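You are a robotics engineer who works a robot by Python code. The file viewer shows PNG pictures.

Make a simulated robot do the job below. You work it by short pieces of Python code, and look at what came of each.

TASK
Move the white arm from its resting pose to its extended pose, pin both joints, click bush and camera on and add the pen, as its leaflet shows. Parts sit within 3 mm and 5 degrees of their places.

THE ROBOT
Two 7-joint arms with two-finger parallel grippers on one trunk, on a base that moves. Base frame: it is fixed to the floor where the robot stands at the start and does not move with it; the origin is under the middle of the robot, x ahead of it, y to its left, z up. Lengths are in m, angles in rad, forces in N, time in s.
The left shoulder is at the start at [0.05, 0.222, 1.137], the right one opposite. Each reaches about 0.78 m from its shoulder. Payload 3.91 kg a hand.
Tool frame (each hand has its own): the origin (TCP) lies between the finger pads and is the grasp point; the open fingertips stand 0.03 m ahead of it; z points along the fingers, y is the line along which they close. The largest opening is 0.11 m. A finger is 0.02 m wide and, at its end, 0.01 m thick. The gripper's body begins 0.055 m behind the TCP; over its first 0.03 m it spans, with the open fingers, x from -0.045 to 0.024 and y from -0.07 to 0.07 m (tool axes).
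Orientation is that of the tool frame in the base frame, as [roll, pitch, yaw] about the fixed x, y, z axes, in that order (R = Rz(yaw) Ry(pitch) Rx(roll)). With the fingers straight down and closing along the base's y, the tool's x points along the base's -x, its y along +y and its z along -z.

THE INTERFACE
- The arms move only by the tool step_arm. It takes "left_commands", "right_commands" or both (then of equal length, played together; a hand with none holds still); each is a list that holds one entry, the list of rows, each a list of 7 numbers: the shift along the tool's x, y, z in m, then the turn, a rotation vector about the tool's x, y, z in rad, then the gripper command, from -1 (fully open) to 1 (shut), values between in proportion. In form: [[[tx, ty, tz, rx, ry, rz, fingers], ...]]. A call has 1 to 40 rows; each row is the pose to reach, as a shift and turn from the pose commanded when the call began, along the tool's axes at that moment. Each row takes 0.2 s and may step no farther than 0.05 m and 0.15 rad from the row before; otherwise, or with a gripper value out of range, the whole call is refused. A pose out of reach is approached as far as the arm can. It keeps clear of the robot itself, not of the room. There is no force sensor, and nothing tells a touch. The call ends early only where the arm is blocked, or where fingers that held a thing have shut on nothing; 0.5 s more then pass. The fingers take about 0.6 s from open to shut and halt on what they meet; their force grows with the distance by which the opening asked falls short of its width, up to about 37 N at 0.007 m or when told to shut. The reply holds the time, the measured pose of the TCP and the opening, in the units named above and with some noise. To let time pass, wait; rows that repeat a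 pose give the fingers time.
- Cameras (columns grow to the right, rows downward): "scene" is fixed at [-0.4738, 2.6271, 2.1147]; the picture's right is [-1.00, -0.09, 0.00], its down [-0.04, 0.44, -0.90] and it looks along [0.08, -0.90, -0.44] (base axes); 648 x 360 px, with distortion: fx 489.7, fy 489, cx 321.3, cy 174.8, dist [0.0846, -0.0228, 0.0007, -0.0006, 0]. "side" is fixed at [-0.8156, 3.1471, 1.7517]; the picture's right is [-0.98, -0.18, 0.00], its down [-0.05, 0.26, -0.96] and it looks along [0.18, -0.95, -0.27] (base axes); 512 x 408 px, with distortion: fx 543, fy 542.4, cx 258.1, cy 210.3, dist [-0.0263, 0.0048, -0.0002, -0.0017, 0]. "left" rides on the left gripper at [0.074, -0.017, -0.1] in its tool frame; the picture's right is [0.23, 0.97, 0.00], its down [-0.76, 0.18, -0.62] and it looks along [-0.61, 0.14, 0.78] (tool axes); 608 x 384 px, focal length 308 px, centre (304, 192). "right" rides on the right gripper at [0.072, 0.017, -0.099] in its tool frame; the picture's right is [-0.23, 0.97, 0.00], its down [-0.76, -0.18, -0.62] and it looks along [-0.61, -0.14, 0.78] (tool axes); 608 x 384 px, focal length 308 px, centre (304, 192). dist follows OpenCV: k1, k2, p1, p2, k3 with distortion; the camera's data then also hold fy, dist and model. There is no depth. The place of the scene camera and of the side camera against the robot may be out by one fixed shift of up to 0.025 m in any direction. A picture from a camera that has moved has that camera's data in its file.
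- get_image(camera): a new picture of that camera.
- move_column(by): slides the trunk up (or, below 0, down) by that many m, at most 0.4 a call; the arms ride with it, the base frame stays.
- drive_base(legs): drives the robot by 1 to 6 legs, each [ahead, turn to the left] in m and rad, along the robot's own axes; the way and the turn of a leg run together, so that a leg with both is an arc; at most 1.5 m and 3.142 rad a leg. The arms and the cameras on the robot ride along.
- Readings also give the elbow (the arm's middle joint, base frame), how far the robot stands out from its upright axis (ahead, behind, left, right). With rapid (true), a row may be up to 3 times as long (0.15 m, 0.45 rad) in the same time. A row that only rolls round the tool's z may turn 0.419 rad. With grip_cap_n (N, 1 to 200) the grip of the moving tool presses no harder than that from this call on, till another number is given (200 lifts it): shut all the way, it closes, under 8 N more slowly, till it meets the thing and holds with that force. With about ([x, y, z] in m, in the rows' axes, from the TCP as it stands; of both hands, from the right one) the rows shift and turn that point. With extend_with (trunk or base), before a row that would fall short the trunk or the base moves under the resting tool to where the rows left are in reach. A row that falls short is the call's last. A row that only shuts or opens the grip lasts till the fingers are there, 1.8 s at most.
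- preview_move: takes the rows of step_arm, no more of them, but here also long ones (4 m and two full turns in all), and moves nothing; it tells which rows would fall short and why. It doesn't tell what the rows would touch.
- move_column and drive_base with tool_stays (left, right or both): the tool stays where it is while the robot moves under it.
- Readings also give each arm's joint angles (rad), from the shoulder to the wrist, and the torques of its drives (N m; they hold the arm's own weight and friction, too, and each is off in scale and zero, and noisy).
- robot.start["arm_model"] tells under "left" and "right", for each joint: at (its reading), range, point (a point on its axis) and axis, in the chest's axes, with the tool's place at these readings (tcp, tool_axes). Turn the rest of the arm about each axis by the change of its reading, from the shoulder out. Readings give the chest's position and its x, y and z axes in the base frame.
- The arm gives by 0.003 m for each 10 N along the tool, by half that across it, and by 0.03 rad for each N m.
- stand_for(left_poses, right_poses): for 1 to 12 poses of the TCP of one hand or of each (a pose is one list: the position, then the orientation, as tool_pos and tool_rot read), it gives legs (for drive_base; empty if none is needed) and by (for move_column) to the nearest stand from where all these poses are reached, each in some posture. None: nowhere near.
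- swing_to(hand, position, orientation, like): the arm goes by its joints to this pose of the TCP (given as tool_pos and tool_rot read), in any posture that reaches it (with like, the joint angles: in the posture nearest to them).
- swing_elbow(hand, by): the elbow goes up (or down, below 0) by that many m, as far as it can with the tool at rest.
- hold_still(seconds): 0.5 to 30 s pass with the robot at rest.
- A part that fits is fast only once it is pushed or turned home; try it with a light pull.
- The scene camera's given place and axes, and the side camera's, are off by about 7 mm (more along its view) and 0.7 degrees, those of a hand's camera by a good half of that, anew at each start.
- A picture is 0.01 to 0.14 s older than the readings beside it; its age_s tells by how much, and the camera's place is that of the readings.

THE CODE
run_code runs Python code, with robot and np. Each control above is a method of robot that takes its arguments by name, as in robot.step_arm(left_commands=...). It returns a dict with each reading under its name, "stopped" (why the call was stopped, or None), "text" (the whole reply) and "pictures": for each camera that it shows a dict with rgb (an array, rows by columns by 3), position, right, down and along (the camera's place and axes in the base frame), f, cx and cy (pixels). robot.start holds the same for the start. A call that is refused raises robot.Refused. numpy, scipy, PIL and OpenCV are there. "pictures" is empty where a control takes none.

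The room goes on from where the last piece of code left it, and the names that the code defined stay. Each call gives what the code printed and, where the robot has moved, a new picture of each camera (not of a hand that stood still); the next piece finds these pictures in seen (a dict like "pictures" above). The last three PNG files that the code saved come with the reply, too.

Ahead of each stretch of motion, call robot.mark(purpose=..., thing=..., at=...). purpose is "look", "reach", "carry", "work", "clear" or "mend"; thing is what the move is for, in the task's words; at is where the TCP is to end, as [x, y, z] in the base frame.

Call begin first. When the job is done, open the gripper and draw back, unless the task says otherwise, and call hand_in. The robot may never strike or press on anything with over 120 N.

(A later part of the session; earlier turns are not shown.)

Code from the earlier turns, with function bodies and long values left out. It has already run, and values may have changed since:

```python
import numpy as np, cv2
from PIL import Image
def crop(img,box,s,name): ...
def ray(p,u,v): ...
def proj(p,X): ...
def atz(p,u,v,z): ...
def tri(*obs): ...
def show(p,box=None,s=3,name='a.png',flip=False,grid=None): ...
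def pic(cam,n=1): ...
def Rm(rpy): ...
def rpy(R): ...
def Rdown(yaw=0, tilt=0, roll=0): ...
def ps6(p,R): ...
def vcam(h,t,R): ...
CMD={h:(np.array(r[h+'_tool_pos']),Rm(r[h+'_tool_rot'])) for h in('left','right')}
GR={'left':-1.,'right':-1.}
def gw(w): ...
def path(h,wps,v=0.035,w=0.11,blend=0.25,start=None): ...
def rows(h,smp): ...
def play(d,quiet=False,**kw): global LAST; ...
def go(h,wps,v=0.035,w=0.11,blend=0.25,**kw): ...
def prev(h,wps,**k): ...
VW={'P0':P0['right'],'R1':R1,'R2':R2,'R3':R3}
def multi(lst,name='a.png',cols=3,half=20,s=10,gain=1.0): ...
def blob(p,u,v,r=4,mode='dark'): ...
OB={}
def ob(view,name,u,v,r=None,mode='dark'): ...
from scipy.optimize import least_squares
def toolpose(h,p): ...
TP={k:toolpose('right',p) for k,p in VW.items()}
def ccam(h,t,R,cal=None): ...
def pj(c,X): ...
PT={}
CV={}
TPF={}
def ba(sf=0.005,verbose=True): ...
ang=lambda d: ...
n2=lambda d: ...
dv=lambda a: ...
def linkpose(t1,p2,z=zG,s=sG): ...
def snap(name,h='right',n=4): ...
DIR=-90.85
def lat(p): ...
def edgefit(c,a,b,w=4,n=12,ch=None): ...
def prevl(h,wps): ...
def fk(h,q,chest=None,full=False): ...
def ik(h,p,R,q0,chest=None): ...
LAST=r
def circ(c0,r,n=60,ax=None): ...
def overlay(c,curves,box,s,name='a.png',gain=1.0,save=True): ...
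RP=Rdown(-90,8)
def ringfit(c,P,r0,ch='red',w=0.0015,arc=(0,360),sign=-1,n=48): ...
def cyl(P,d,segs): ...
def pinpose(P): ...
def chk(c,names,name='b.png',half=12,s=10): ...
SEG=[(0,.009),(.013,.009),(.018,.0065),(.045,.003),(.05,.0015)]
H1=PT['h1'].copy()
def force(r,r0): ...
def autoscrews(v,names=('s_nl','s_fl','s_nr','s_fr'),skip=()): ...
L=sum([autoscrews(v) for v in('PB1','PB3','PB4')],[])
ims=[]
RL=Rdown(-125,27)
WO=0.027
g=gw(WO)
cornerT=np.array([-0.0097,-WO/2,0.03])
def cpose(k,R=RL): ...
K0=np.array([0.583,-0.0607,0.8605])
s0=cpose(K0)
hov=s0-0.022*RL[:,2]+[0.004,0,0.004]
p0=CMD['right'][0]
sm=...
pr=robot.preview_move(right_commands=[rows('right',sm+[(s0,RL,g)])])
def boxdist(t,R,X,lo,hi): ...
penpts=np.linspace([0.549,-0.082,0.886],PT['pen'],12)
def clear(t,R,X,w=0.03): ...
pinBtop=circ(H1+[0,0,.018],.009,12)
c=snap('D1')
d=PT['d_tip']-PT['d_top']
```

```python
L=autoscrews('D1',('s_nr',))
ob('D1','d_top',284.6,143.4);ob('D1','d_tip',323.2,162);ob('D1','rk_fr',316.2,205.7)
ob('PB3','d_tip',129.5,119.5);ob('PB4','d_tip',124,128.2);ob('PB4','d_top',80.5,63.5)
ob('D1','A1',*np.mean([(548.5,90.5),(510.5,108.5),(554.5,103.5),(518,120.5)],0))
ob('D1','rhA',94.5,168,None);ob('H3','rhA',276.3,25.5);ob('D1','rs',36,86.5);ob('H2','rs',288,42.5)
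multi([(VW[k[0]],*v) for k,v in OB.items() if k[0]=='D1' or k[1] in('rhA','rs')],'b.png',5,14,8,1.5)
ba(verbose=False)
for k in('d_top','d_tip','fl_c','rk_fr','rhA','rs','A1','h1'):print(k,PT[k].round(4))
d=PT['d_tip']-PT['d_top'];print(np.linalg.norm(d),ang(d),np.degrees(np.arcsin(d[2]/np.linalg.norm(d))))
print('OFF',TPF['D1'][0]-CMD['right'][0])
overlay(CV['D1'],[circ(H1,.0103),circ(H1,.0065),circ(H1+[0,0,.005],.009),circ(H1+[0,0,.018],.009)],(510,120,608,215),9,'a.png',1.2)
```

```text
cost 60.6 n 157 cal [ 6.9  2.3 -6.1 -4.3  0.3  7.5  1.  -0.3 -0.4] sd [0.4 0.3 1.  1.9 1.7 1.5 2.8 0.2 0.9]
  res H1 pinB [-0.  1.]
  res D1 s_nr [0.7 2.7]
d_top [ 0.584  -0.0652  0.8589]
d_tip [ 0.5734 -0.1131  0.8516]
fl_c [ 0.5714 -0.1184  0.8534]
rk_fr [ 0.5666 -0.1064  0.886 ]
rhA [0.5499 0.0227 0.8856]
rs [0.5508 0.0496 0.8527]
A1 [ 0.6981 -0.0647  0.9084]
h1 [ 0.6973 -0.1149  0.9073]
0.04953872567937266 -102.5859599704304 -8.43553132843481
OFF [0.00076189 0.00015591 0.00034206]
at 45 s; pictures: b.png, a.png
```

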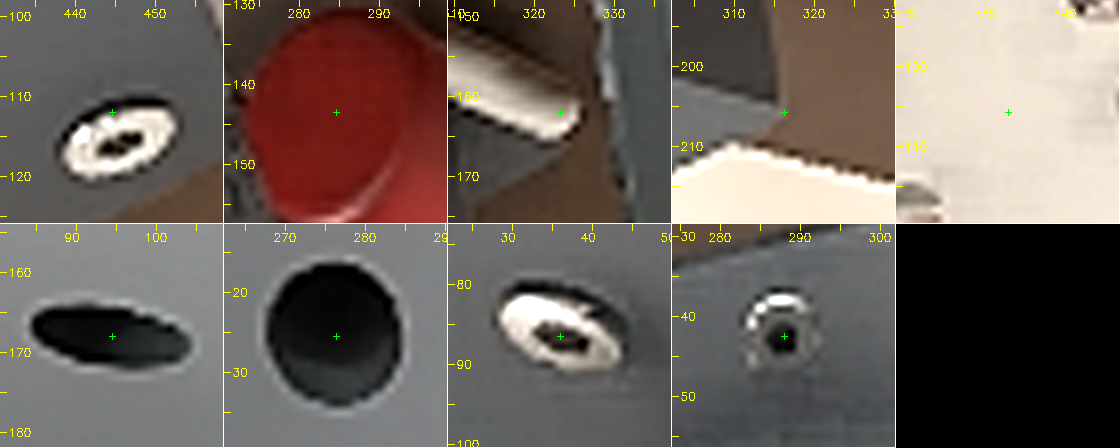

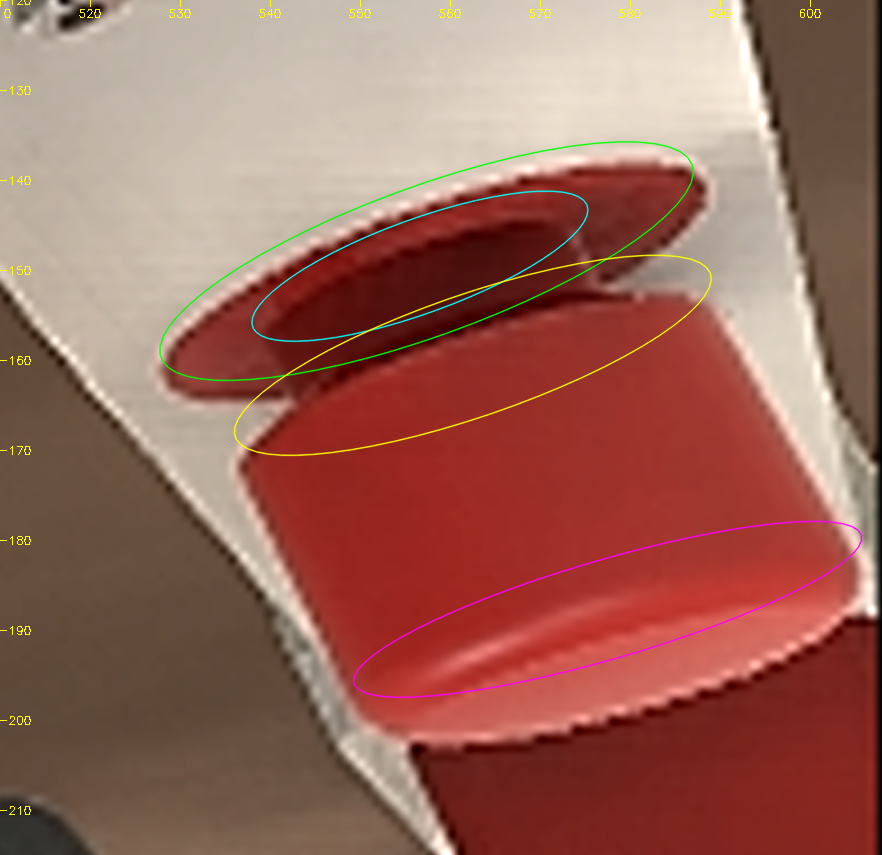

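```python
ob('D1','s_nr',445.6,115.8);ob('D1','h1',558.0,152.0)
ba(verbose=False)
for k in('d_top','d_tip','fl_c','rhA','rs','A1','h1'):print(k,PT[k].round(4))
OFF=TPF['D1'][0]-CMD['right'][0];print('OFF',OFF)
zc=PT['d_top'][2]+0.0012
K0=np.array([0.5835,-0.0605,zc])
ks=[(0.5845,-0.0635),(0.5865,-0.0665),(0.589,-0.069),(0.592,-0.0715),(0.595,-0.074),(0.598,-0.0767),(0.6005,-0.079),(0.602,-0.0805),(0.6027,-0.0813)]
sm=path('right',[(cpose(K0)-OFF,RL,g)],v=0.012)+[(cpose((*k,zc))-OFF,RL,g) for k in ks]
robot.mark(purpose="mend",thing="pin",at=sm[-1][0].tolist())
r0=LAST
r=play({'right':sm});print('F',force(r,r0))
c=snap('D2')
overlay(c,[],(220,90,370,230),7,'a.png',1.5)
```

```text
cost 45.5 n 159 cal [ 7.   2.3 -6.  -5.4  0.2  6.9  0.3 -0.3 -0.4] sd [0.4 0.3 1.  1.8 1.7 1.5 2.8 0.2 0.9]
  res H1 pinB [-0.  1.]
d_top [ 0.584  -0.0653  0.8588]
d_tip [ 0.5729 -0.1134  0.8512]
fl_c [ 0.5713 -0.1185  0.8535]
rhA [0.5499 0.0226 0.8857]
rs [0.5508 0.0496 0.8529]
A1 [ 0.6981 -0.0648  0.9082]
h1 [ 0.6974 -0.1148  0.9076]
OFF [0.00071594 0.00005842 0.00022094]
right pos [0.6256, -0.0711, 0.8844] err mm [-0.2 -0.2  2.3] rot err [-0.005  0.004  0.004] w 0.0266 q [1.733, 0.168, -2.044, 1.686, -1.232, 1.543, 0.435] tq [12.63, 1.03, 4.33, -0.02, 0.14, 0.25, -0.05]
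F [ 0.4 -0.3 -0.8]
D2 pic-read mm [ 1.   0.3 -2. ] pic-cmd [0.7 0.1 0.2] [-3.9  2.4  3.9]
at 48 s; pictures: scene, right, side, a.png
```

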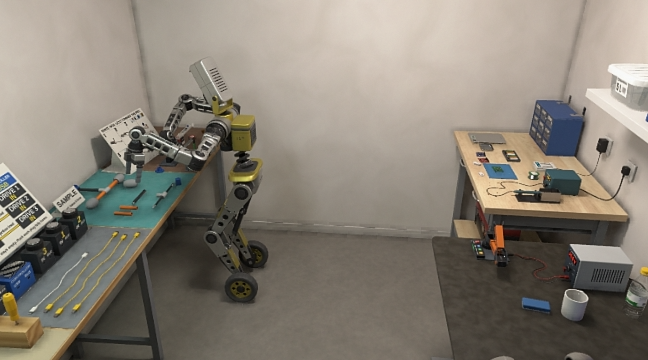

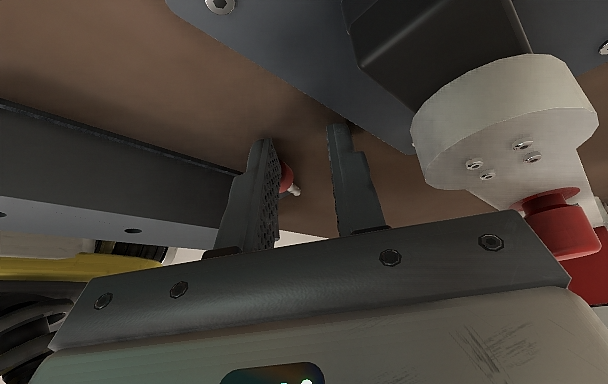

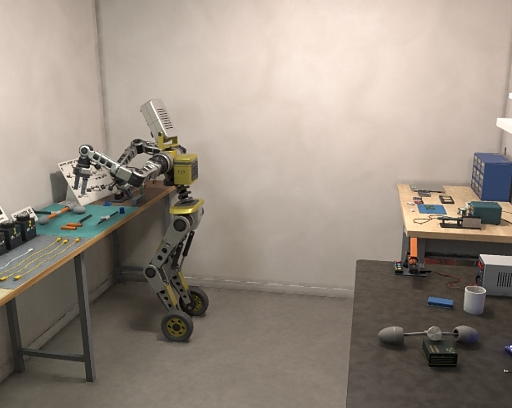

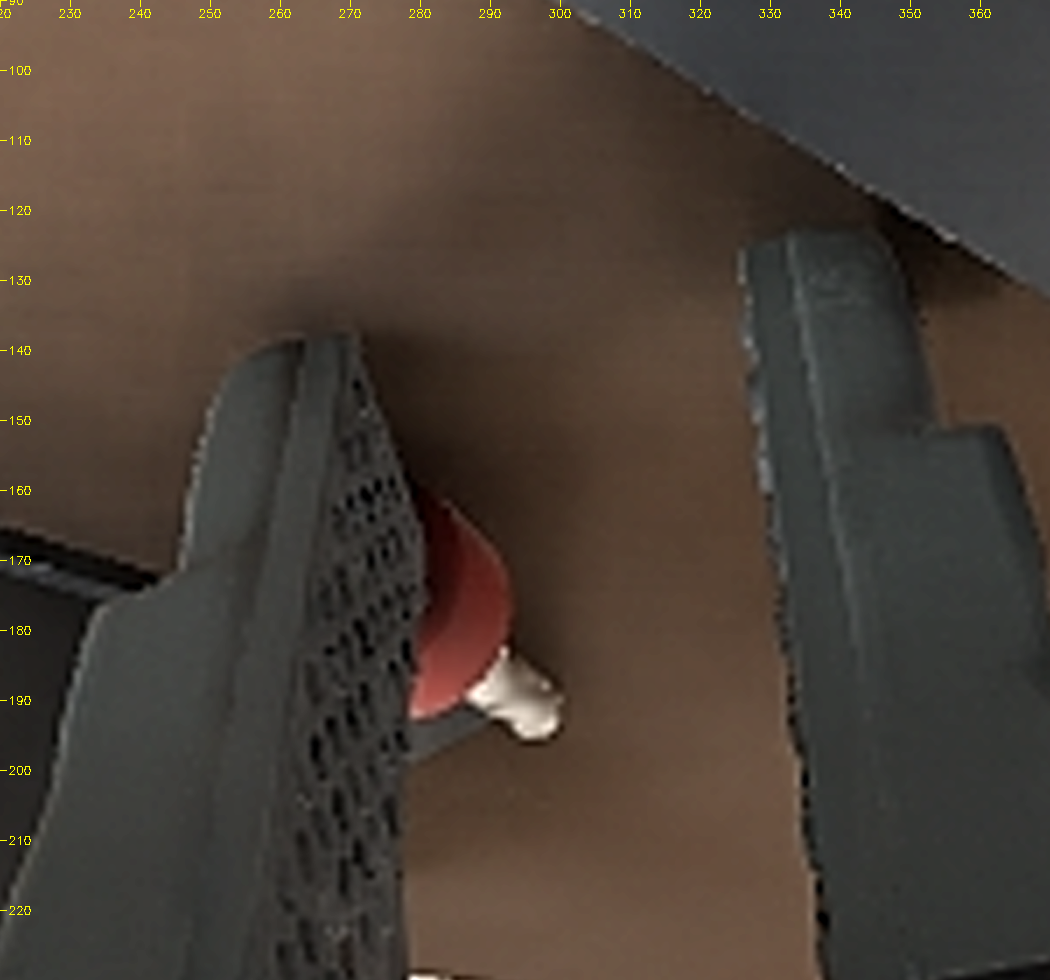

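```python
ob('D2','s_nl',220.5,2.5);OB.pop(('D2','s_nl'))
ob('D2','A1',*np.mean([(523,146),(474.5,165),(532,157.5),(487,175.5)],0))
TP['D2']=(CMD['right'][0]+OFF,TP['D2'][1]);c=CV['D2']=dict(ccam('right',*TP['D2']),rgb=VW['D2']['rgb'])
print(pj(c,PT['A1']),OB[('D2','A1')],pj(c,PT['rhA']+0.05*dv(DIR)))
INC=9.2
def pdir(yw): return dv(yw)*np.cos(np.radians(INC))-[0,0,np.sin(np.radians(INC))]
def dcurve(c,X,uv): 
    q=pj(c,X);return np.linalg.norm(q-uv,axis=1).min()
def cyl(P,d,segs,n=60):
    d=np.array(d)/np.linalg.norm(d);u=np.cross(d,[1,0,0.01]);u/=np.linalg.norm(u);v=np.cross(d,u)
    return [circ(np.array(P)+s*d,r,n,ax=(u,v)) for s,r in segs]
def sil(c,curves,uvs):
    h=cv2.convexHull(pj(c,np.vstack(curves)).astype(np.float32))
    return [cv2.pointPolygonTest(h,(float(u),float(v)),True) for u,v in uvs]
HEAD=[(0,.008),(.001,.009),(.0125,.009),(.0135,.008)]
kc=TP['D2'][0]+TP['D2'][1]@cornerT
def f(x):
    P=np.array([x[0],x[1],0.859]);d=pdir(x[2])
    return np.r_[sil(c,cyl(P,d,HEAD),[(281,160.3),(288,166.3),(293,176),(291,184.5),(286,190.3),(280,192.5)]),pj(c,P+0.0495*d)-(296.8,191.8),((kc-P)@d)/0.001]
s=least_squares(f,[0.6,-0.08,-120],x_scale=[1e-3,1e-3,1],diff_step=1e-4);print(s.x,s.fun.round(1),kc)
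Pd=np.array([*s.x[:2],0.859]);yw=s.x[2]
overlay(c,cyl(Pd,pdir(yw),SEG),(240,140,320,210),10,'a.png',1.5)
```

```text
[502.01065012 160.37014666] (np.float64(504.125), np.float64(161.0)) [131.73449906 230.84825346]
[   0.59496083   -0.07947379 -118.97382528] [ 0.6  0.4 -0.4 -0.6 -0.8 -0.3  0.2 -0.7 -2.1] [ 0.60266636 -0.08149289  0.8601559 ]
at 48 s; pictures: a.png
```

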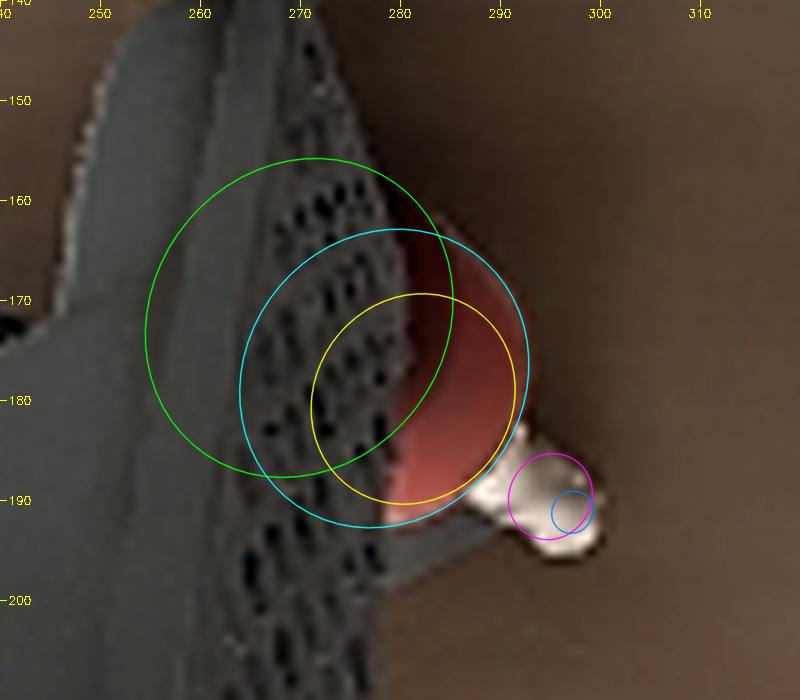

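```python
ap0=np.array([0.5634,-0.1366,zc]);sm=[(cpose((0.602,-0.0785,zc))-OFF,RL,g),(cpose((0.597,-0.076,zc),Rdown(-126,27))-OFF,Rdown(-126,27),g),(cpose((0.5925,-0.0772,zc),Rdown(-127,27))-OFF,Rdown(-127,27),g)]
for a in [0,.1,.22,.35,.48,.61,.74,.86,.95,1.0]:
    ap=ap0+(0.0005+0.009*a)*dv(-119-10*a); y=-119-22*a
    k=ap-0.063*dv(y)-0.003*dv(y+90);Rk=Rdown(-127-14*a,27)
    sm.append((cpose(k,Rk)-OFF,Rk,g))
rack=np.array([(0.5685+(y+0.106)*0.015,y,z) for y in np.arange(-0.106,0,0.003) for z in np.arange(0.85,0.8865,0.004)])
plate=np.array([(0.650+(y+0.13)*0.015,y,z) for y in np.arange(-0.136,0,0.003) for z in(0.85,0.853,0.857)])
pinBtop=circ(PT['h1']+[0,0,.02],.009,12)
link1=np.array([PT['A1']+s*dv(DIR)+l*dv(DIR+90) for s in np.arange(0,.13,.01) for l in(-.013,0,.013)])
for p,R,_ in sm:
    p=p+OFF;print((p+R@cornerT).round(4),*[(n,round(clear(p,R,X,w)-o,3)) for n,X,o,w in(('pen',penpts,.005,.03),('pin',pinBtop,0,.03),('link',np.vstack([link1,circ(PT['A1'],.02,12)]),0,.03),('rack',rack,0,.018),('plate',plate,0,.018))])
```

```text
[ 0.602  -0.0785  0.86  ] ('pen', np.float64(0.037)) ('pin', np.float64(0.014)) ('link', np.float64(0.012)) ('rack', np.float64(0.023)) ('plate', np.float64(0.004))
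[ 0.597 -0.076  0.86 ] ('pen', np.float64(0.037)) ('pin', np.float64(0.016)) ('link', np.float64(0.012)) ('rack', np.float64(0.018)) ('plate', np.float64(0.009))
[ 0.5925 -0.0772  0.86  ] ('pen', np.float64(0.034)) ('pin', np.float64(0.017)) ('link', np.float64(0.012)) ('rack', np.float64(0.013)) ('plate', np.float64(0.014))
[ 0.5911 -0.0805  0.86  ] ('pen', np.float64(0.031)) ('pin', np.float64(0.015)) ('link', np.float64(0.012)) ('rack', np.float64(0.012)) ('plate', np.float64(0.015))
[ 0.5928 -0.0824  0.86  ] ('pen', np.float64(0.031)) ('pin', np.float64(0.011)) ('link', np.float64(0.013)) ('rack', np.float64(0.014)) ('plate', np.float64(0.014))
[ 0.5947 -0.0847  0.86  ] ('pen', np.float64(0.032)) ('pin', np.float64(0.007)) ('link', np.float64(0.012)) ('rack', np.float64(0.016)) ('plate', np.float64(0.012))
[ 0.5967 -0.0874  0.86  ] ('pen', np.float64(0.032)) ('pin', np.float64(0.003)) ('link', np.float64(0.012)) ('rack', np.float64(0.018)) ('plate', np.float64(0.01))
[ 0.5985 -0.0901  0.86  ] ('pen', np.float64(0.033)) ('pin', np.float64(0.0)) ('link', np.float64(0.012)) ('rack', np.float64(0.021)) ('plate', np.float64(0.009))
[ 0.6002 -0.093   0.86  ] ('pen', np.float64(0.033)) ('pin', np.float64(0.0)) ('link', np.float64(0.012)) ('rack', np.float64(0.023)) ('plate', np.float64(0.007))
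[ 0.6018 -0.0959  0.86  ] ('pen', np.float64(0.034)) ('pin', np.float64(0.0)) ('link', np.float64(0.012)) ('rack', np.float64(0.024)) ('plate', np.float64(0.006))
[ 0.6031 -0.0987  0.86  ] ('pen', np.float64(0.034)) ('pin', np.float64(0.0)) ('link', np.float64(0.012)) ('rack', np.float64(0.026)) ('plate', np.float64(0.005))
[ 0.604  -0.1008  0.86  ] ('pen', np.float64(0.035)) ('pin', np.float64(0.0)) ('link', np.float64(0.012)) ('rack', np.float64(0.027)) ('plate', np.float64(0.005))
[ 0.6045 -0.102   0.86  ] ('pen', np.float64(0.035)) ('pin', np.float64(0.0)) ('link', np.float64(0.012)) ('rack', np.float64(0.028)) ('plate', np.float64(0.005))
at 48 s; pictures: none, as the robot has not moved
```

```python
tc=ccam('right',np.zeros(3),np.eye(3));print('rail ends',atz(tc,515,209,-0.055),atz(tc,88,279,-0.055),'step',[ (lambda o,d:o+d*(0.0097-o[0])/d[0])(*ray(tc,u,v)).round(4) for u,v in[(325.5,125.5),(345,123),(349,133),(353.5,151.5),(363,152),(385,226)]])
def clear2(t,R,X,w):
    b=[((-.045,-.07,-.085),(.024,.07,-.055)),((-.05,-.05,-.25),(.04,.05,-.085)),((.03,-.005,-.14),(.1,.045,-.08))]
    for s in(1,-1):
        for th,z0,z1 in((.0125,.008,.03),(.018,-.06,.008)):
            a,bb=sorted([s*w/2,s*(w/2+th)]);b.append(((-.01,a,z0),(.01,bb,z1)))
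    return min(boxdist(t,R,X,lo,hi) for lo,hi in b)
ZT=0.849
def lgrasp(P,yw,hy,al):
    R=Rdown(hy,al);hc=np.array(P)+0.0068*dv(yw)
    k=hc-0.0095*0*dv(hy)-0.0042*dv(hy);k[2]=ZT+0.0008
    return k-R@np.array([0.0097,0,0.03]),R
hubl=np.vstack([link1,circ(PT['A1'],.02,12)])
def allclear(t,R,w): return {n:round(float(clear2(t,R,X,w)-o),4) for n,X,o in(('pen',penpts,.005),('pin',pinBtop,0),('link',hubl,0),('rack',rack,0),('plate',plate,0))}
for P,yw in[((0.594,-0.0815,0.859),-119),((0.602,-0.096,0.859),-133),((0.606,-0.1015,0.859),-139)]:
    for hy,al in[(-105,27),(-115,27),(-124,27),(-130,27),(-130,22)]:
        print(P,yw,hy,al,allclear(*lgrasp(P,yw,hy,al),0.025))
for hy in(-122,-125,-128):
    Rk=Rdown(hy,27);print(hy,allclear(cpose((0.603,-0.0987,zc),Rk),Rk,0.0266),allclear(np.array((0.603,-0.0987,zc))-Rk@np.array([-0.0097,0.0133+.008,0.03]),Rk,0.0266))
```

```text
rail ends [ 0.02365847  0.05358414 -0.055     ] [ 0.02352316 -0.0536175  -0.055     ] step [array([0.0097, 0.0138, 0.0296]), array([0.0097, 0.0231, 0.0279]), array([0.0097, 0.0237, 0.0178]), array([0.0097, 0.0237, 0.0023]), array([0.0097, 0.0273, 0.0005]), array([ 0.0097,  0.0274, -0.0407])]
(0.594, -0.0815, 0.859) -119 -105 27 {'pen': -0.0026, 'pin': 0.0354, 'link': 0.0145, 'rack': 0.0, 'plate': 0.0295}
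(0.594, -0.0815, 0.859) -119 -115 27 {'pen': 0.0042, 'pin': 0.0307, 'link': 0.0116, 'rack': 0.0, 'plate': 0.0289}
(0.594, -0.0815, 0.859) -119 -124 27 {'pen': 0.0102, 'pin': 0.025, 'link': 0.0121, 'rack': 0.0, 'plate': 0.0292}
(0.594, -0.0815, 0.859) -119 -130 27 {'pen': 0.014, 'pin': 0.0204, 'link': 0.0127, 'rack': 0.0, 'plate': 0.0298}
(0.594, -0.0815, 0.859) -119 -130 22 {'pen': 0.0053, 'pin': 0.0204, 'link': 0.0174, 'rack': 0.0, 'plate': 0.0311}
(0.602, -0.096, 0.859) -133 -105 27 {'pen': -0.005, 'pin': 0.0243, 'link': 0.012, 'rack': 0.0, 'plate': 0.0235}
(0.602, -0.096, 0.859) -133 -115 27 {'pen': -0.0042, 'pin': 0.0182, 'link': 0.0109, 'rack': 0.0002, 'plate': 0.0229}
(0.602, -0.096, 0.859) -133 -124 27 {'pen': 0.0034, 'pin': 0.012, 'link': 0.011, 'rack': 0.0011, 'plate': 0.0231}
(0.602, -0.096, 0.859) -133 -130 27 {'pen': 0.0083, 'pin': 0.0066, 'link': 0.0098, 'rack': 0.0016, 'plate': 0.0237}
(0.602, -0.096, 0.859) -133 -130 22 {'pen': 0.0002, 'pin': 0.0073, 'link': 0.0156, 'rack': 0.0015, 'plate': 0.0251}
(0.606, -0.1015, 0.859) -139 -105 27 {'pen': -0.005, 'pin': 0.0193, 'link': 0.0109, 'rack': 0.0022, 'plate': 0.0205}
(0.606, -0.1015, 0.859) -139 -115 27 {'pen': -0.005, 'pin': 0.0127, 'link': 0.0109, 'rack': 0.0033, 'plate': 0.02}
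(0.606, -0.1015, 0.859) -139 -124 27 {'pen': 0.0014, 'pin': 0.0063, 'link': 0.0109, 'rack': 0.0042, 'plate': 0.0202}
(0.606, -0.1015, 0.859) -139 -130 27 {'pen': 0.0068, 'pin': 0.0007, 'link': 0.0084, 'rack': 0.0046, 'plate': 0.0207}
(0.606, -0.1015, 0.859) -139 -130 22 {'pen': -0.0007, 'pin': 0.0015, 'link': 0.015, 'rack': 0.0042, 'plate': 0.0221}
-122 {'pen': 0.0184, 'pin': 0.0051, 'link': 0.0123, 'rack': 0.0238, 'plate': 0.0033} {'pen': 0.0184, 'pin': 0.0321, 'link': 0.0131, 'rack': 0.0, 'plate': 0.0282}
-125 {'pen': 0.0213, 'pin': 0.0026, 'link': 0.0124, 'rack': 0.0241, 'plate': 0.0034} {'pen': 0.0213, 'pin': 0.0296, 'link': 0.0124, 'rack': 0.0, 'plate': 0.0274}
-128 {'pen': 0.0242, 'pin': 0.0002, 'link': 0.0123, 'rack': 0.0245, 'plate': 0.0036} {'pen': 0.0242, 'pin': 0.027, 'link': 0.0123, 'rack': 0.0, 'plate': 0.0267}
at 48 s; pictures: none, as the robot has not moved
```

```python
print([ (lambda o,d:o+d*(0.0236-o[0])/d[0])(*ray(tc,u,v)).round(4) for u,v in[(49,348),(571,280),(575,290),(607,322),(20,383)]])
def clear2(t,R,X,w):
    hw=max(.056,w/2+.017)
    b=[((-.045,-hw,-.085),(.024,hw,-.055)),((-.05,-.056,-.25),(.03,.056,-.085)),((.03,-.005,-.14),(.1,.045,-.08))]
    for s in(1,-1):
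        for th,z0,z1 in((.0105,.002,.03),(.0145,-.06,.002)):
            a,bb=sorted([s*w/2,s*(w/2+th)]);b.append(((-.01,a,z0),(.01,bb,z1)))
    return min(boxdist(t,R,X,lo,hi) for lo,hi in b)
for P,yw in[((0.602,-0.096,0.859),-133),((0.606,-0.1015,0.859),-139)]:
    for hy,al in[(-130,27),(-135,27),(-139,27),(-135,30)]:
        print(P,yw,hy,al,allclear(*lgrasp(P,yw,hy,al),0.025))
sm=sm[:3]
for a in [0,.1,.22,.35,.48,.61,.74,.86,.95,1.0]:
    ap=ap0+(0.0005+0.008*a)*dv(-119-10*a); y=-119-22*a
    k=ap-0.063*dv(y)-0.003*dv(y+90);Rk=Rdown(-127-6*a,27-2*a)
    sm.append((cpose(k,Rk)-OFF,Rk,g))
for p,R,_ in sm: print((p+OFF+R@cornerT).round(4),allclear(p+OFF,R,0.0266))
```

```text
[array([ 0.0236, -0.0521, -0.0733]), array([ 0.0236,  0.0535, -0.0732]), array([ 0.0236,  0.053 , -0.0751]), array([ 0.0236,  0.0538, -0.0808]), array([ 0.0236, -0.054 , -0.0801])]
(0.602, -0.096, 0.859) -133 -130 27 {'pen': 0.0083, 'pin': 0.0206, 'link': 0.0098, 'rack': 0.0027, 'plate': 0.0276}
(0.602, -0.096, 0.859) -133 -135 27 {'pen': 0.0124, 'pin': 0.0156, 'link': 0.0074, 'rack': 0.0031, 'plate': 0.028}
(0.602, -0.096, 0.859) -133 -139 27 {'pen': 0.0156, 'pin': 0.0125, 'link': 0.0056, 'rack': 0.0038, 'plate': 0.0284}
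(0.602, -0.096, 0.859) -133 -135 30 {'pen': 0.0176, 'pin': 0.0155, 'link': 0.0038, 'rack': 0.0037, 'plate': 0.0269}
(0.606, -0.1015, 0.859) -139 -130 27 {'pen': 0.0069, 'pin': 0.0147, 'link': 0.0084, 'rack': 0.0063, 'plate': 0.025}
(0.606, -0.1015, 0.859) -139 -135 27 {'pen': 0.0114, 'pin': 0.0098, 'link': 0.0066, 'rack': 0.0067, 'plate': 0.0253}
(0.606, -0.1015, 0.859) -139 -139 27 {'pen': 0.015, 'pin': 0.0067, 'link': 0.0053, 'rack': 0.0071, 'plate': 0.0257}
(0.606, -0.1015, 0.859) -139 -135 30 {'pen': 0.0165, 'pin': 0.0095, 'link': 0.0028, 'rack': 0.0072, 'plate': 0.0242}
[ 0.602  -0.0785  0.86  ] {'pen': 0.0372, 'pin': 0.0242, 'link': 0.0126, 'rack': 0.0245, 'plate': 0.0061}
[ 0.597 -0.076  0.86 ] {'pen': 0.037, 'pin': 0.0281, 'link': 0.0131, 'rack': 0.0196, 'plate': 0.0111}
[ 0.5925 -0.0772  0.86  ] {'pen': 0.034, 'pin': 0.0295, 'link': 0.0125, 'rack': 0.0152, 'plate': 0.0154}
[ 0.5911 -0.0805  0.86  ] {'pen': 0.0306, 'pin': 0.0282, 'link': 0.0123, 'rack': 0.0139, 'plate': 0.0167}
[ 0.5928 -0.0823  0.86  ] {'pen': 0.0303, 'pin': 0.0253, 'link': 0.0127, 'rack': 0.0157, 'plate': 0.0151}
[ 0.5948 -0.0845  0.86  ] {'pen': 0.0298, 'pin': 0.0217, 'link': 0.0133, 'rack': 0.0178, 'plate': 0.0132}
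[ 0.5969 -0.0871  0.86  ] {'pen': 0.0293, 'pin': 0.0179, 'link': 0.0134, 'rack': 0.02, 'plate': 0.0113}
[ 0.5988 -0.0897  0.86  ] {'pen': 0.0287, 'pin': 0.014, 'link': 0.0134, 'rack': 0.022, 'plate': 0.0095}
[ 0.6006 -0.0925  0.86  ] {'pen': 0.0284, 'pin': 0.0102, 'link': 0.0137, 'rack': 0.0239, 'plate': 0.0079}
[ 0.6022 -0.0953  0.86  ] {'pen': 0.0282, 'pin': 0.0064, 'link': 0.0141, 'rack': 0.0256, 'plate': 0.0065}
[ 0.6036 -0.098   0.86  ] {'pen': 0.0281, 'pin': 0.003, 'link': 0.0144, 'rack': 0.0272, 'plate': 0.0053}
[ 0.6046 -0.1001  0.86  ] {'pen': 0.0282, 'pin': 0.0013, 'link': 0.0145, 'rack': 0.0283, 'plate': 0.0044}
[ 0.6051 -0.1012  0.86  ] {'pen': 0.0283, 'pin': 0.0002, 'link': 0.0146, 'rack': 0.0288, 'plate': 0.0039}
at 48 s; pictures: none, as the robot has not moved
```

```python
sm=sm[:3]
for a in [0,.1,.22,.35,.48,.61,.74,.86,.95,1.0]:
    ap=ap0+(0.0005+0.008*a)*dv(-119-10*a); y=-119-22*a
    k=ap-0.063*dv(y)-0.003*dv(y+90);Rk=Rdown(-127-2.5*a,27-8*a)
    sm.append((cpose(k,Rk)-OFF,Rk,g))
cl=[allclear(p+OFF,R,0.0266) for p,R,_ in sm];mn={k:min(c[k] for c in cl) for k in cl[0]};print(mn)
if min(mn.values())>0.0025:
    robot.mark(purpose="mend",thing="pin",at=sm[-1][0].tolist())
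    r0=LAST
    r=play({'right':sm});print('F',force(r,r0))
    c=snap('D3')
    overlay(c,[],(220,100,370,230),7,'a.png',1.5)
```

```text
{'pen': 0.0181, 'pin': 0.005, 'link': 0.0123, 'rack': 0.0139, 'plate': 0.0038}
right pos [0.6269, -0.0959, 0.8847] err mm [ 0.  -0.6 -0.3] rot err [-0.002  0.004  0.005] w 0.0266 q [1.77, 0.337, -2.044, 1.843, -1.309, 1.424, 0.504] tq [12.29, 0.5, 4.64, 0.15, 0.11, 0.2, -0.02]
F [-0.   0.5  0. ]
D3 pic-read mm [ 1.4 -1.1 -0.6] pic-cmd [ 1.4 -1.7 -0.9] [-1.   2.4  5.3]
at 51 s; pictures: scene, right, side, a.png
```

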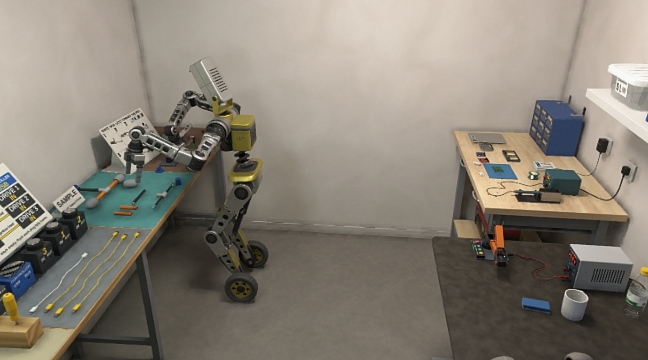

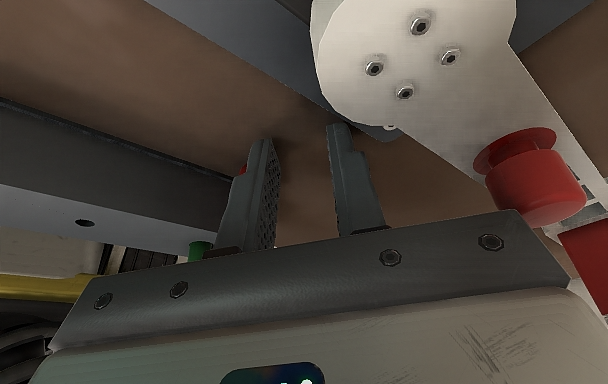

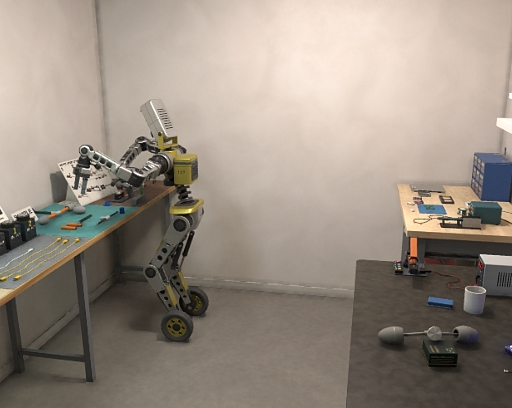

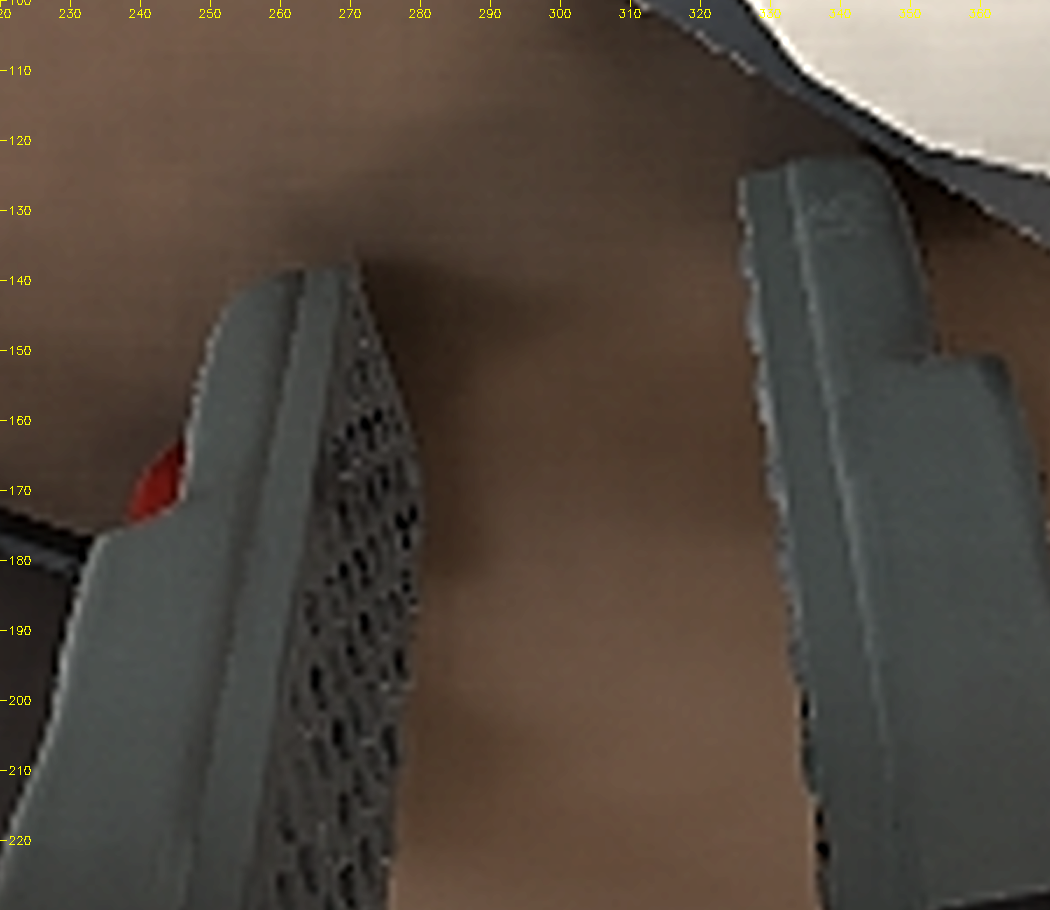

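```python
c=CV['D3'];Pe=atz(c,253,177,0.859);print(Pe)
Rk=Rdown(-128,25)
t,_=lgrasp(Pe,-128,-128,25);t1=t-0.026*dv(-128)+[0,0,0.007]
p0,R0=CMD['right']
w1=p0-0.005*dv(-128)+[-0.002,0.002,0.003]
print(allclear(w1+OFF,R0,.0266),allclear(t1,Rk,.0266),allclear((t1+w1)/2,Rdown(-129,22),.0266))
robot.mark(purpose="mend",thing="pin",at=t.tolist())
r=play({'right':[(w1,R0,g),((w1+t1-OFF)/2-0.002*dv(-128),Rdown(-129,22),g),(t1-OFF,Rk,g)]})
c=snap('D4')
overlay(c,[],(240,130,350,230),9,'a.png',1.6)
```

```text
[ 0.59006533 -0.09392976  0.859     ]
{'pen': 0.0204, 'pin': 0.0104, 'link': 0.023, 'rack': 0.0293, 'plate': 0.0036} {'pen': 0.0225, 'pin': 0.0338, 'link': 0.0196, 'rack': 0.0059, 'plate': 0.0261} {'pen': 0.0197, 'pin': 0.0206, 'link': 0.0219, 'rack': 0.0173, 'plate': 0.0152}
right pos [0.605, -0.0739, 0.8888] err mm [-1.1 -1.4  0.9] rot err [-0.002 -0.004  0.003] w 0.0266 q [1.752, 0.218, -2.026, 1.801, -1.237, 1.497, 0.55] tq [11.96, 0.71, 4.73, -0.06, 0.21, 0.25, -0.02]
D4 pic-read mm [ 1.8  0.6 -1.2] pic-cmd [ 0.7 -0.8 -0.3] [-1.4 -5.2  2. ]
at 52 s; pictures: scene, right, side, a.png
```

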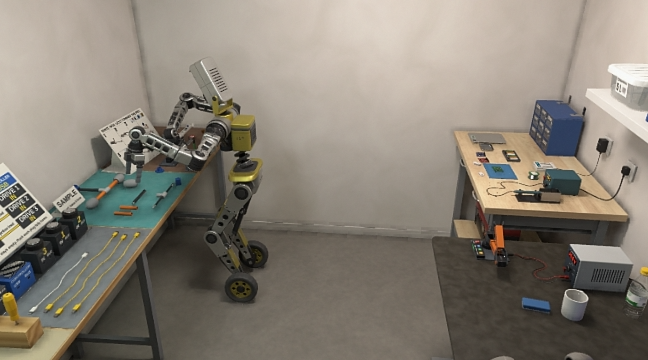

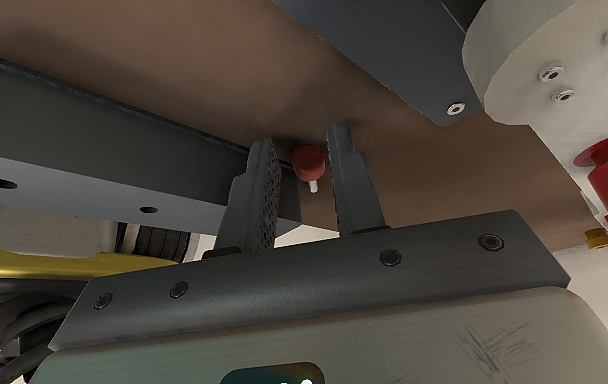

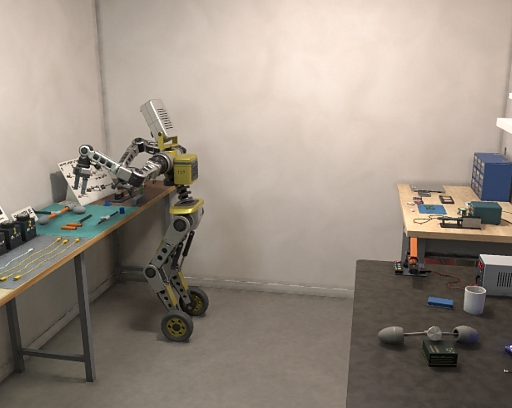

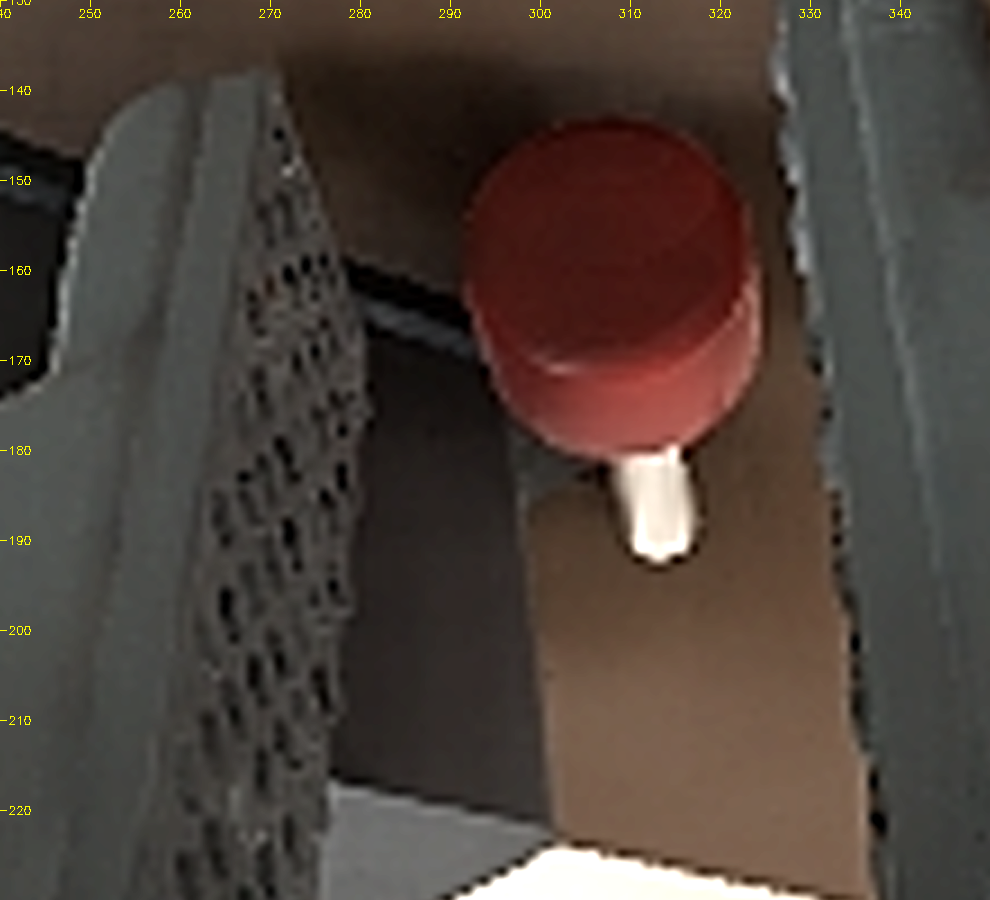

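```python
ob('D4','s_nr',456,109.3);ob('D4','rk_fr',301.5,222.7);ob('D4','rhB',149,210);ob('D1','rhB',198.3,191.8);ob('D3','rhB',85,223);ob('D2','rhB',133,231)
ob('D3','A1',*np.mean([(421,26),(374.5,68.5),(450,57.5),(405.5,92.5)],0))
multi([(VW[k[0]],*v) for k,v in OB.items() if k[0]=='D4' or k[1]=='rhB'],'b.png',6,14,7,1.5)
ba(verbose=False)
c=CV['D4'];print('OFF',TPF['D4'][0]-CMD['right'][0],PT['rhB'],PT['rk_fr'],PT['rhA'])
uvs=[(307,143.2),(298,146.3),(292.5,153.5),(291.6,160),(294.3,170),(299,177.5),(308,181),(319,178),(324,170),(324.2,161),(322,152),(316,145.3)]
def f(x):
    P=np.array([x[0],x[1],x[3]]);d=pdir(x[2])
    return np.r_[sil(c,cyl(P,d,HEAD),uvs),pj(c,P+0.0495*d)-(313.3,189.6),(x[3]-.859)/.0005]
s=least_squares(f,[0.59,-0.095,-125,.859],x_scale=[1e-3,1e-3,1,1e-3],diff_step=1e-4);print(s.x,s.fun.round(1))
Pd=np.array([*s.x[:2],s.x[3]]);yw=s.x[2]
edge=[atz(c,*q,0.8857) for q in edgefit(c,(10,170),(215,205),4,5)]+[atz(c,280,217.2,0.8857),atz(c,301.5,222.7,0.8857)]
print(np.round(edge,4))
print([atz(CV['H3'],*q,0.8857).round(4) for q in [(320,20),(330,80),(337,120)]])
for hy in(-115,-122,-128,-135,-142):
    for al in(25,30): print(hy,al,allclear(*lgrasp(Pd,yw,hy,al),0.023))
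```

```text
cost 49.8 n 172 cal [ 7.1  2.3 -6.1 -6.3  0.7  6.9  0.4 -0.3 -0.5] sd [0.4 0.3 1.  1.7 1.7 1.4 2.7 0.2 0.9]
  res H1 pinB [0. 1.]
OFF [ 0.00022106 -0.00069976 -0.00019966] [ 0.54917407 -0.02792583  0.88587648] [ 0.56613049 -0.10684447  0.88555331] [0.54990442 0.02250557 0.88570964]
[   0.59140813   -0.09330316 -133.81936412    0.85921265] [-0.8 -0.8 -0.2  0.3  0.3  0.4  0.3 -0.2  0.2  0.1  0.4 -0.4 -0.4 -3.5  0.4]
[[ 0.5648  0.0202  0.8857]
 [ 0.563   0.0063  0.8857]
 [ 0.5667 -0.0096  0.8857]
 [ 0.5688 -0.0283  0.8857]
 [ 0.5685 -0.0515  0.8857]
 [ 0.5682 -0.0894  0.8857]
 [ 0.5668 -0.1059  0.8857]]
[array([0.5698, 0.0199, 0.8857]), array([ 0.5694, -0.0097,  0.8857]), array([ 0.5692, -0.0351,  0.8857])]
-115 25 {'pen': -0.005, 'pin': 0.0426, 'link': 0.0231, 'rack': 0.0, 'plate': 0.038}
-115 30 {'pen': -0.0013, 'pin': 0.0427, 'link': 0.0185, 'rack': 0.0, 'plate': 0.0366}
-122 25 {'pen': -0.0044, 'pin': 0.038, 'link': 0.0232, 'rack': 0.0, 'plate': 0.0377}
-122 30 {'pen': 0.0033, 'pin': 0.038, 'link': 0.0173, 'rack': 0.0, 'plate': 0.0362}
-128 25 {'pen': -0.0003, 'pin': 0.0326, 'link': 0.0151, 'rack': 0.0, 'plate': 0.0378}
-128 30 {'pen': 0.0073, 'pin': 0.0326, 'link': 0.0106, 'rack': 0.0, 'plate': 0.0361}
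-135 25 {'pen': 0.0039, 'pin': 0.0266, 'link': 0.0083, 'rack': 0.0, 'plate': 0.0383}
-135 30 {'pen': 0.0121, 'pin': 0.025, 'link': 0.0033, 'rack': 0.0, 'plate': 0.0364}
-142 25 {'pen': 0.0081, 'pin': 0.0228, 'link': 0.0046, 'rack': 0.0, 'plate': 0.0392}
-142 30 {'pen': 0.0167, 'pin': 0.0187, 'link': 0.0, 'rack': 0.0, 'plate': 0.0372}
at 52 s; pictures: b.png
```

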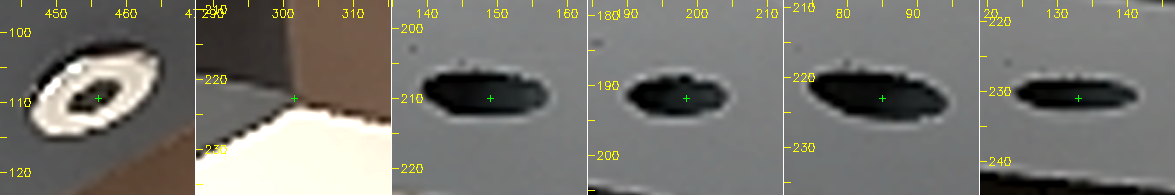

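```python
OFF=np.array([0.0003,-0.0005,-0.0001])
g=gw(0.0235)
def fpose(P,yw,al,f):
    """tool pose with the fingers' front edge f past the head's end face, lowest corner 1 mm over the bench"""
    R=Rdown(yw,al);k=np.array(P)+(f-0.0194*np.cos(np.radians(al)))*dv(yw);k[2]=ZT+0.001
    return k-R@np.array([0.0097,0,0.03]),R
ta,Ra=fpose(Pd,-133,22,0.0072);tpre,_=fpose(Pd,-133,22,-0.004)
P2=np.array([0.6045,-0.082,0.859]);tb,Rb=fpose(P2,-124,22,0.0072)
tm,Rmid=fpose(Pd-0.011*dv(-133),-131,22,0.0072)
tg,Rg=lgrasp(P2,-124,-124,26)
for t,R in((tpre,Ra),(ta,Ra),(tm,Rmid),(tb,Rb),(tg,Rg)):print(t.round(4),allclear(t,R,0.0235))
robot.mark(purpose="mend",thing="pin",at=tb.tolist())
r0=LAST
r=play({'right':[(tpre-OFF+[0,0,0.002],Ra,g),((tpre+ta)/2-OFF,Ra,g),(ta-OFF,Ra,g),(ta-OFF,Ra,g),(ta-OFF,Ra,1.)]},grip_cap_n=6);print(force(r,r0))
c0=snap('D5')
if r['right_width']>0.012:
    r=go('right',[(tm-OFF,Rmid,1.),(tb-OFF,Rb,1.)],v=0.006,w=0.06)
c=snap('D6')
Image.fromarray(np.hstack([overlay(x,[],(260,120,350,220),7,gain=1.6,save=False) for x in(c0,c)])).save('a.png')
```

```text
[ 0.6079 -0.0756  0.8814] {'pen': 0.0208, 'pin': 0.0272, 'link': 0.0168, 'rack': 0.0088, 'plate': 0.0249}
[ 0.6003 -0.0838  0.8814] {'pen': 0.0098, 'pin': 0.0272, 'link': 0.0193, 'rack': 0.0019, 'plate': 0.0315}
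[ 0.6075 -0.0754  0.8814] {'pen': 0.0192, 'pin': 0.0288, 'link': 0.0169, 'rack': 0.0083, 'plate': 0.0249}
[ 0.6118 -0.0712  0.8814] {'pen': 0.0197, 'pin': 0.0314, 'link': 0.0157, 'rack': 0.0129, 'plate': 0.0195}
[ 0.6055 -0.0805  0.881 ] {'pen': 0.0136, 'pin': 0.0307, 'link': 0.0123, 'rack': 0.0061, 'plate': 0.0259}
right pos [0.5989, -0.083, 0.8818] err mm [-1.1  0.3  0.3] rot err [-0.001  0.003  0.002] w 0.017 q [1.751, 0.291, -2.039, 1.873, -1.269, 1.429, 0.635] tq [11.57, 0.35, 4.65, 0.27, 0.26, 0.25, -0.04]
[-0.6 -0.  -0.5]
D5 pic-read mm [ 0.8 -1.7 -0.3] pic-cmd [-0.3 -1.5 -0. ] [-0.3 -0.1  2.5]
right pos [0.6104, -0.0695, 0.8821] err mm [-1.1  1.2  0.6] rot err [-0.001  0.004  0.003] w 0.017 q [1.742, 0.225, -2.025, 1.812, -1.295, 1.466, 0.497] tq [11.72, 0.26, 4.7, -0.13, 0.15, 0.29, -0.01]
D6 pic-read mm [ 1.7 -0.9 -0.8] pic-cmd [ 0.6  0.3 -0.2] [-0.5  2.1  2.5]
at 56 s; pictures: scene, right, side, a.png
```

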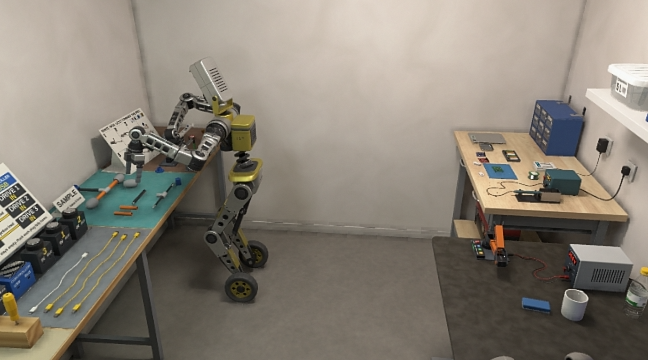

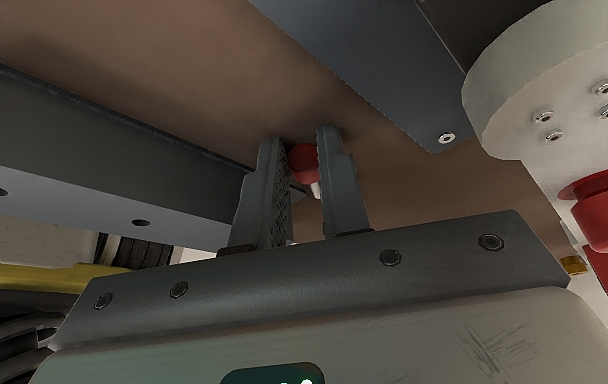

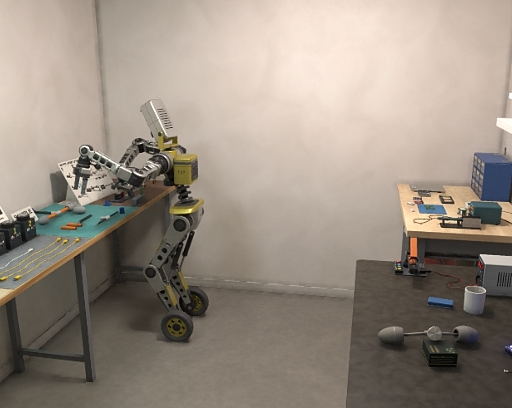

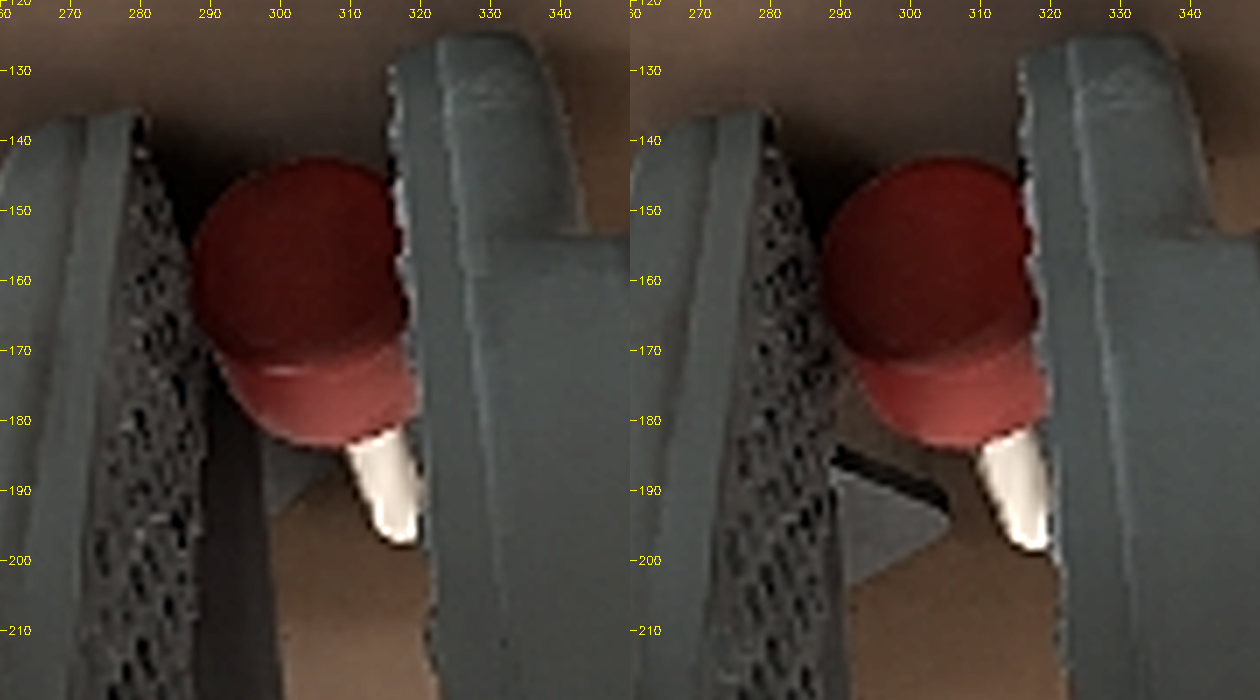

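```python
t,R=TP['D6'];c=CV['D6']
def iny(c,t,R,u,v,y=0.):
    o,d=ray(c,u,v);n=R[:,1];return o+d*((t+y*n-o)@n)/(d@n)
print(atz(c,304.3,158,0.859),atz(c,317,196,0.856))
P2=atz(c,304.3,158,0.859)
tg,Rg=fpose(P2,-124,26,0.0185);print(allclear(tg,Rg,0.0235))
p0,R0=CMD['right']
robot.mark(purpose="mend",thing="pin",at=tg.tolist())
GR['right']=g
sm=[(p0,R0,g),(p0,R0,g)]+path('right',[(tg-OFF,Rg,g)],v=0.005,w=0.04)
r0=LAST
r=play({'right':sm});print(force(r,r0))
c0=snap('D7')
overlay(c0,cyl(P2,pdir(-124),SEG),(260,110,350,220),8,'a.png',gain=1.6)
```

```text
[ 0.60407631 -0.08091657  0.859     ] [ 0.57611081 -0.11957777  0.856     ]
{'pen': 0.0158, 'pin': 0.0318, 'link': 0.012, 'rack': 0.0064, 'plate': 0.0257}
right pos [0.6051, -0.0772, 0.8826] err mm [-0.6  0.4  1.3] rot err [-0.001 -0.002  0.005] w 0.023 q [1.759, 0.202, -2.053, 1.805, -1.25, 1.494, 0.492] tq [12.09, 0.1, 4.6, 0.04, 0.28, 0.4, 0.0]
[-0.6 -0.4  0.7]
D7 pic-read mm [ 1.4  0.2 -2.1] pic-cmd [ 0.8  0.6 -0.8] [ 1.  -5.7  2.8]
at 57 s; pictures: scene, right, side, a.png
```

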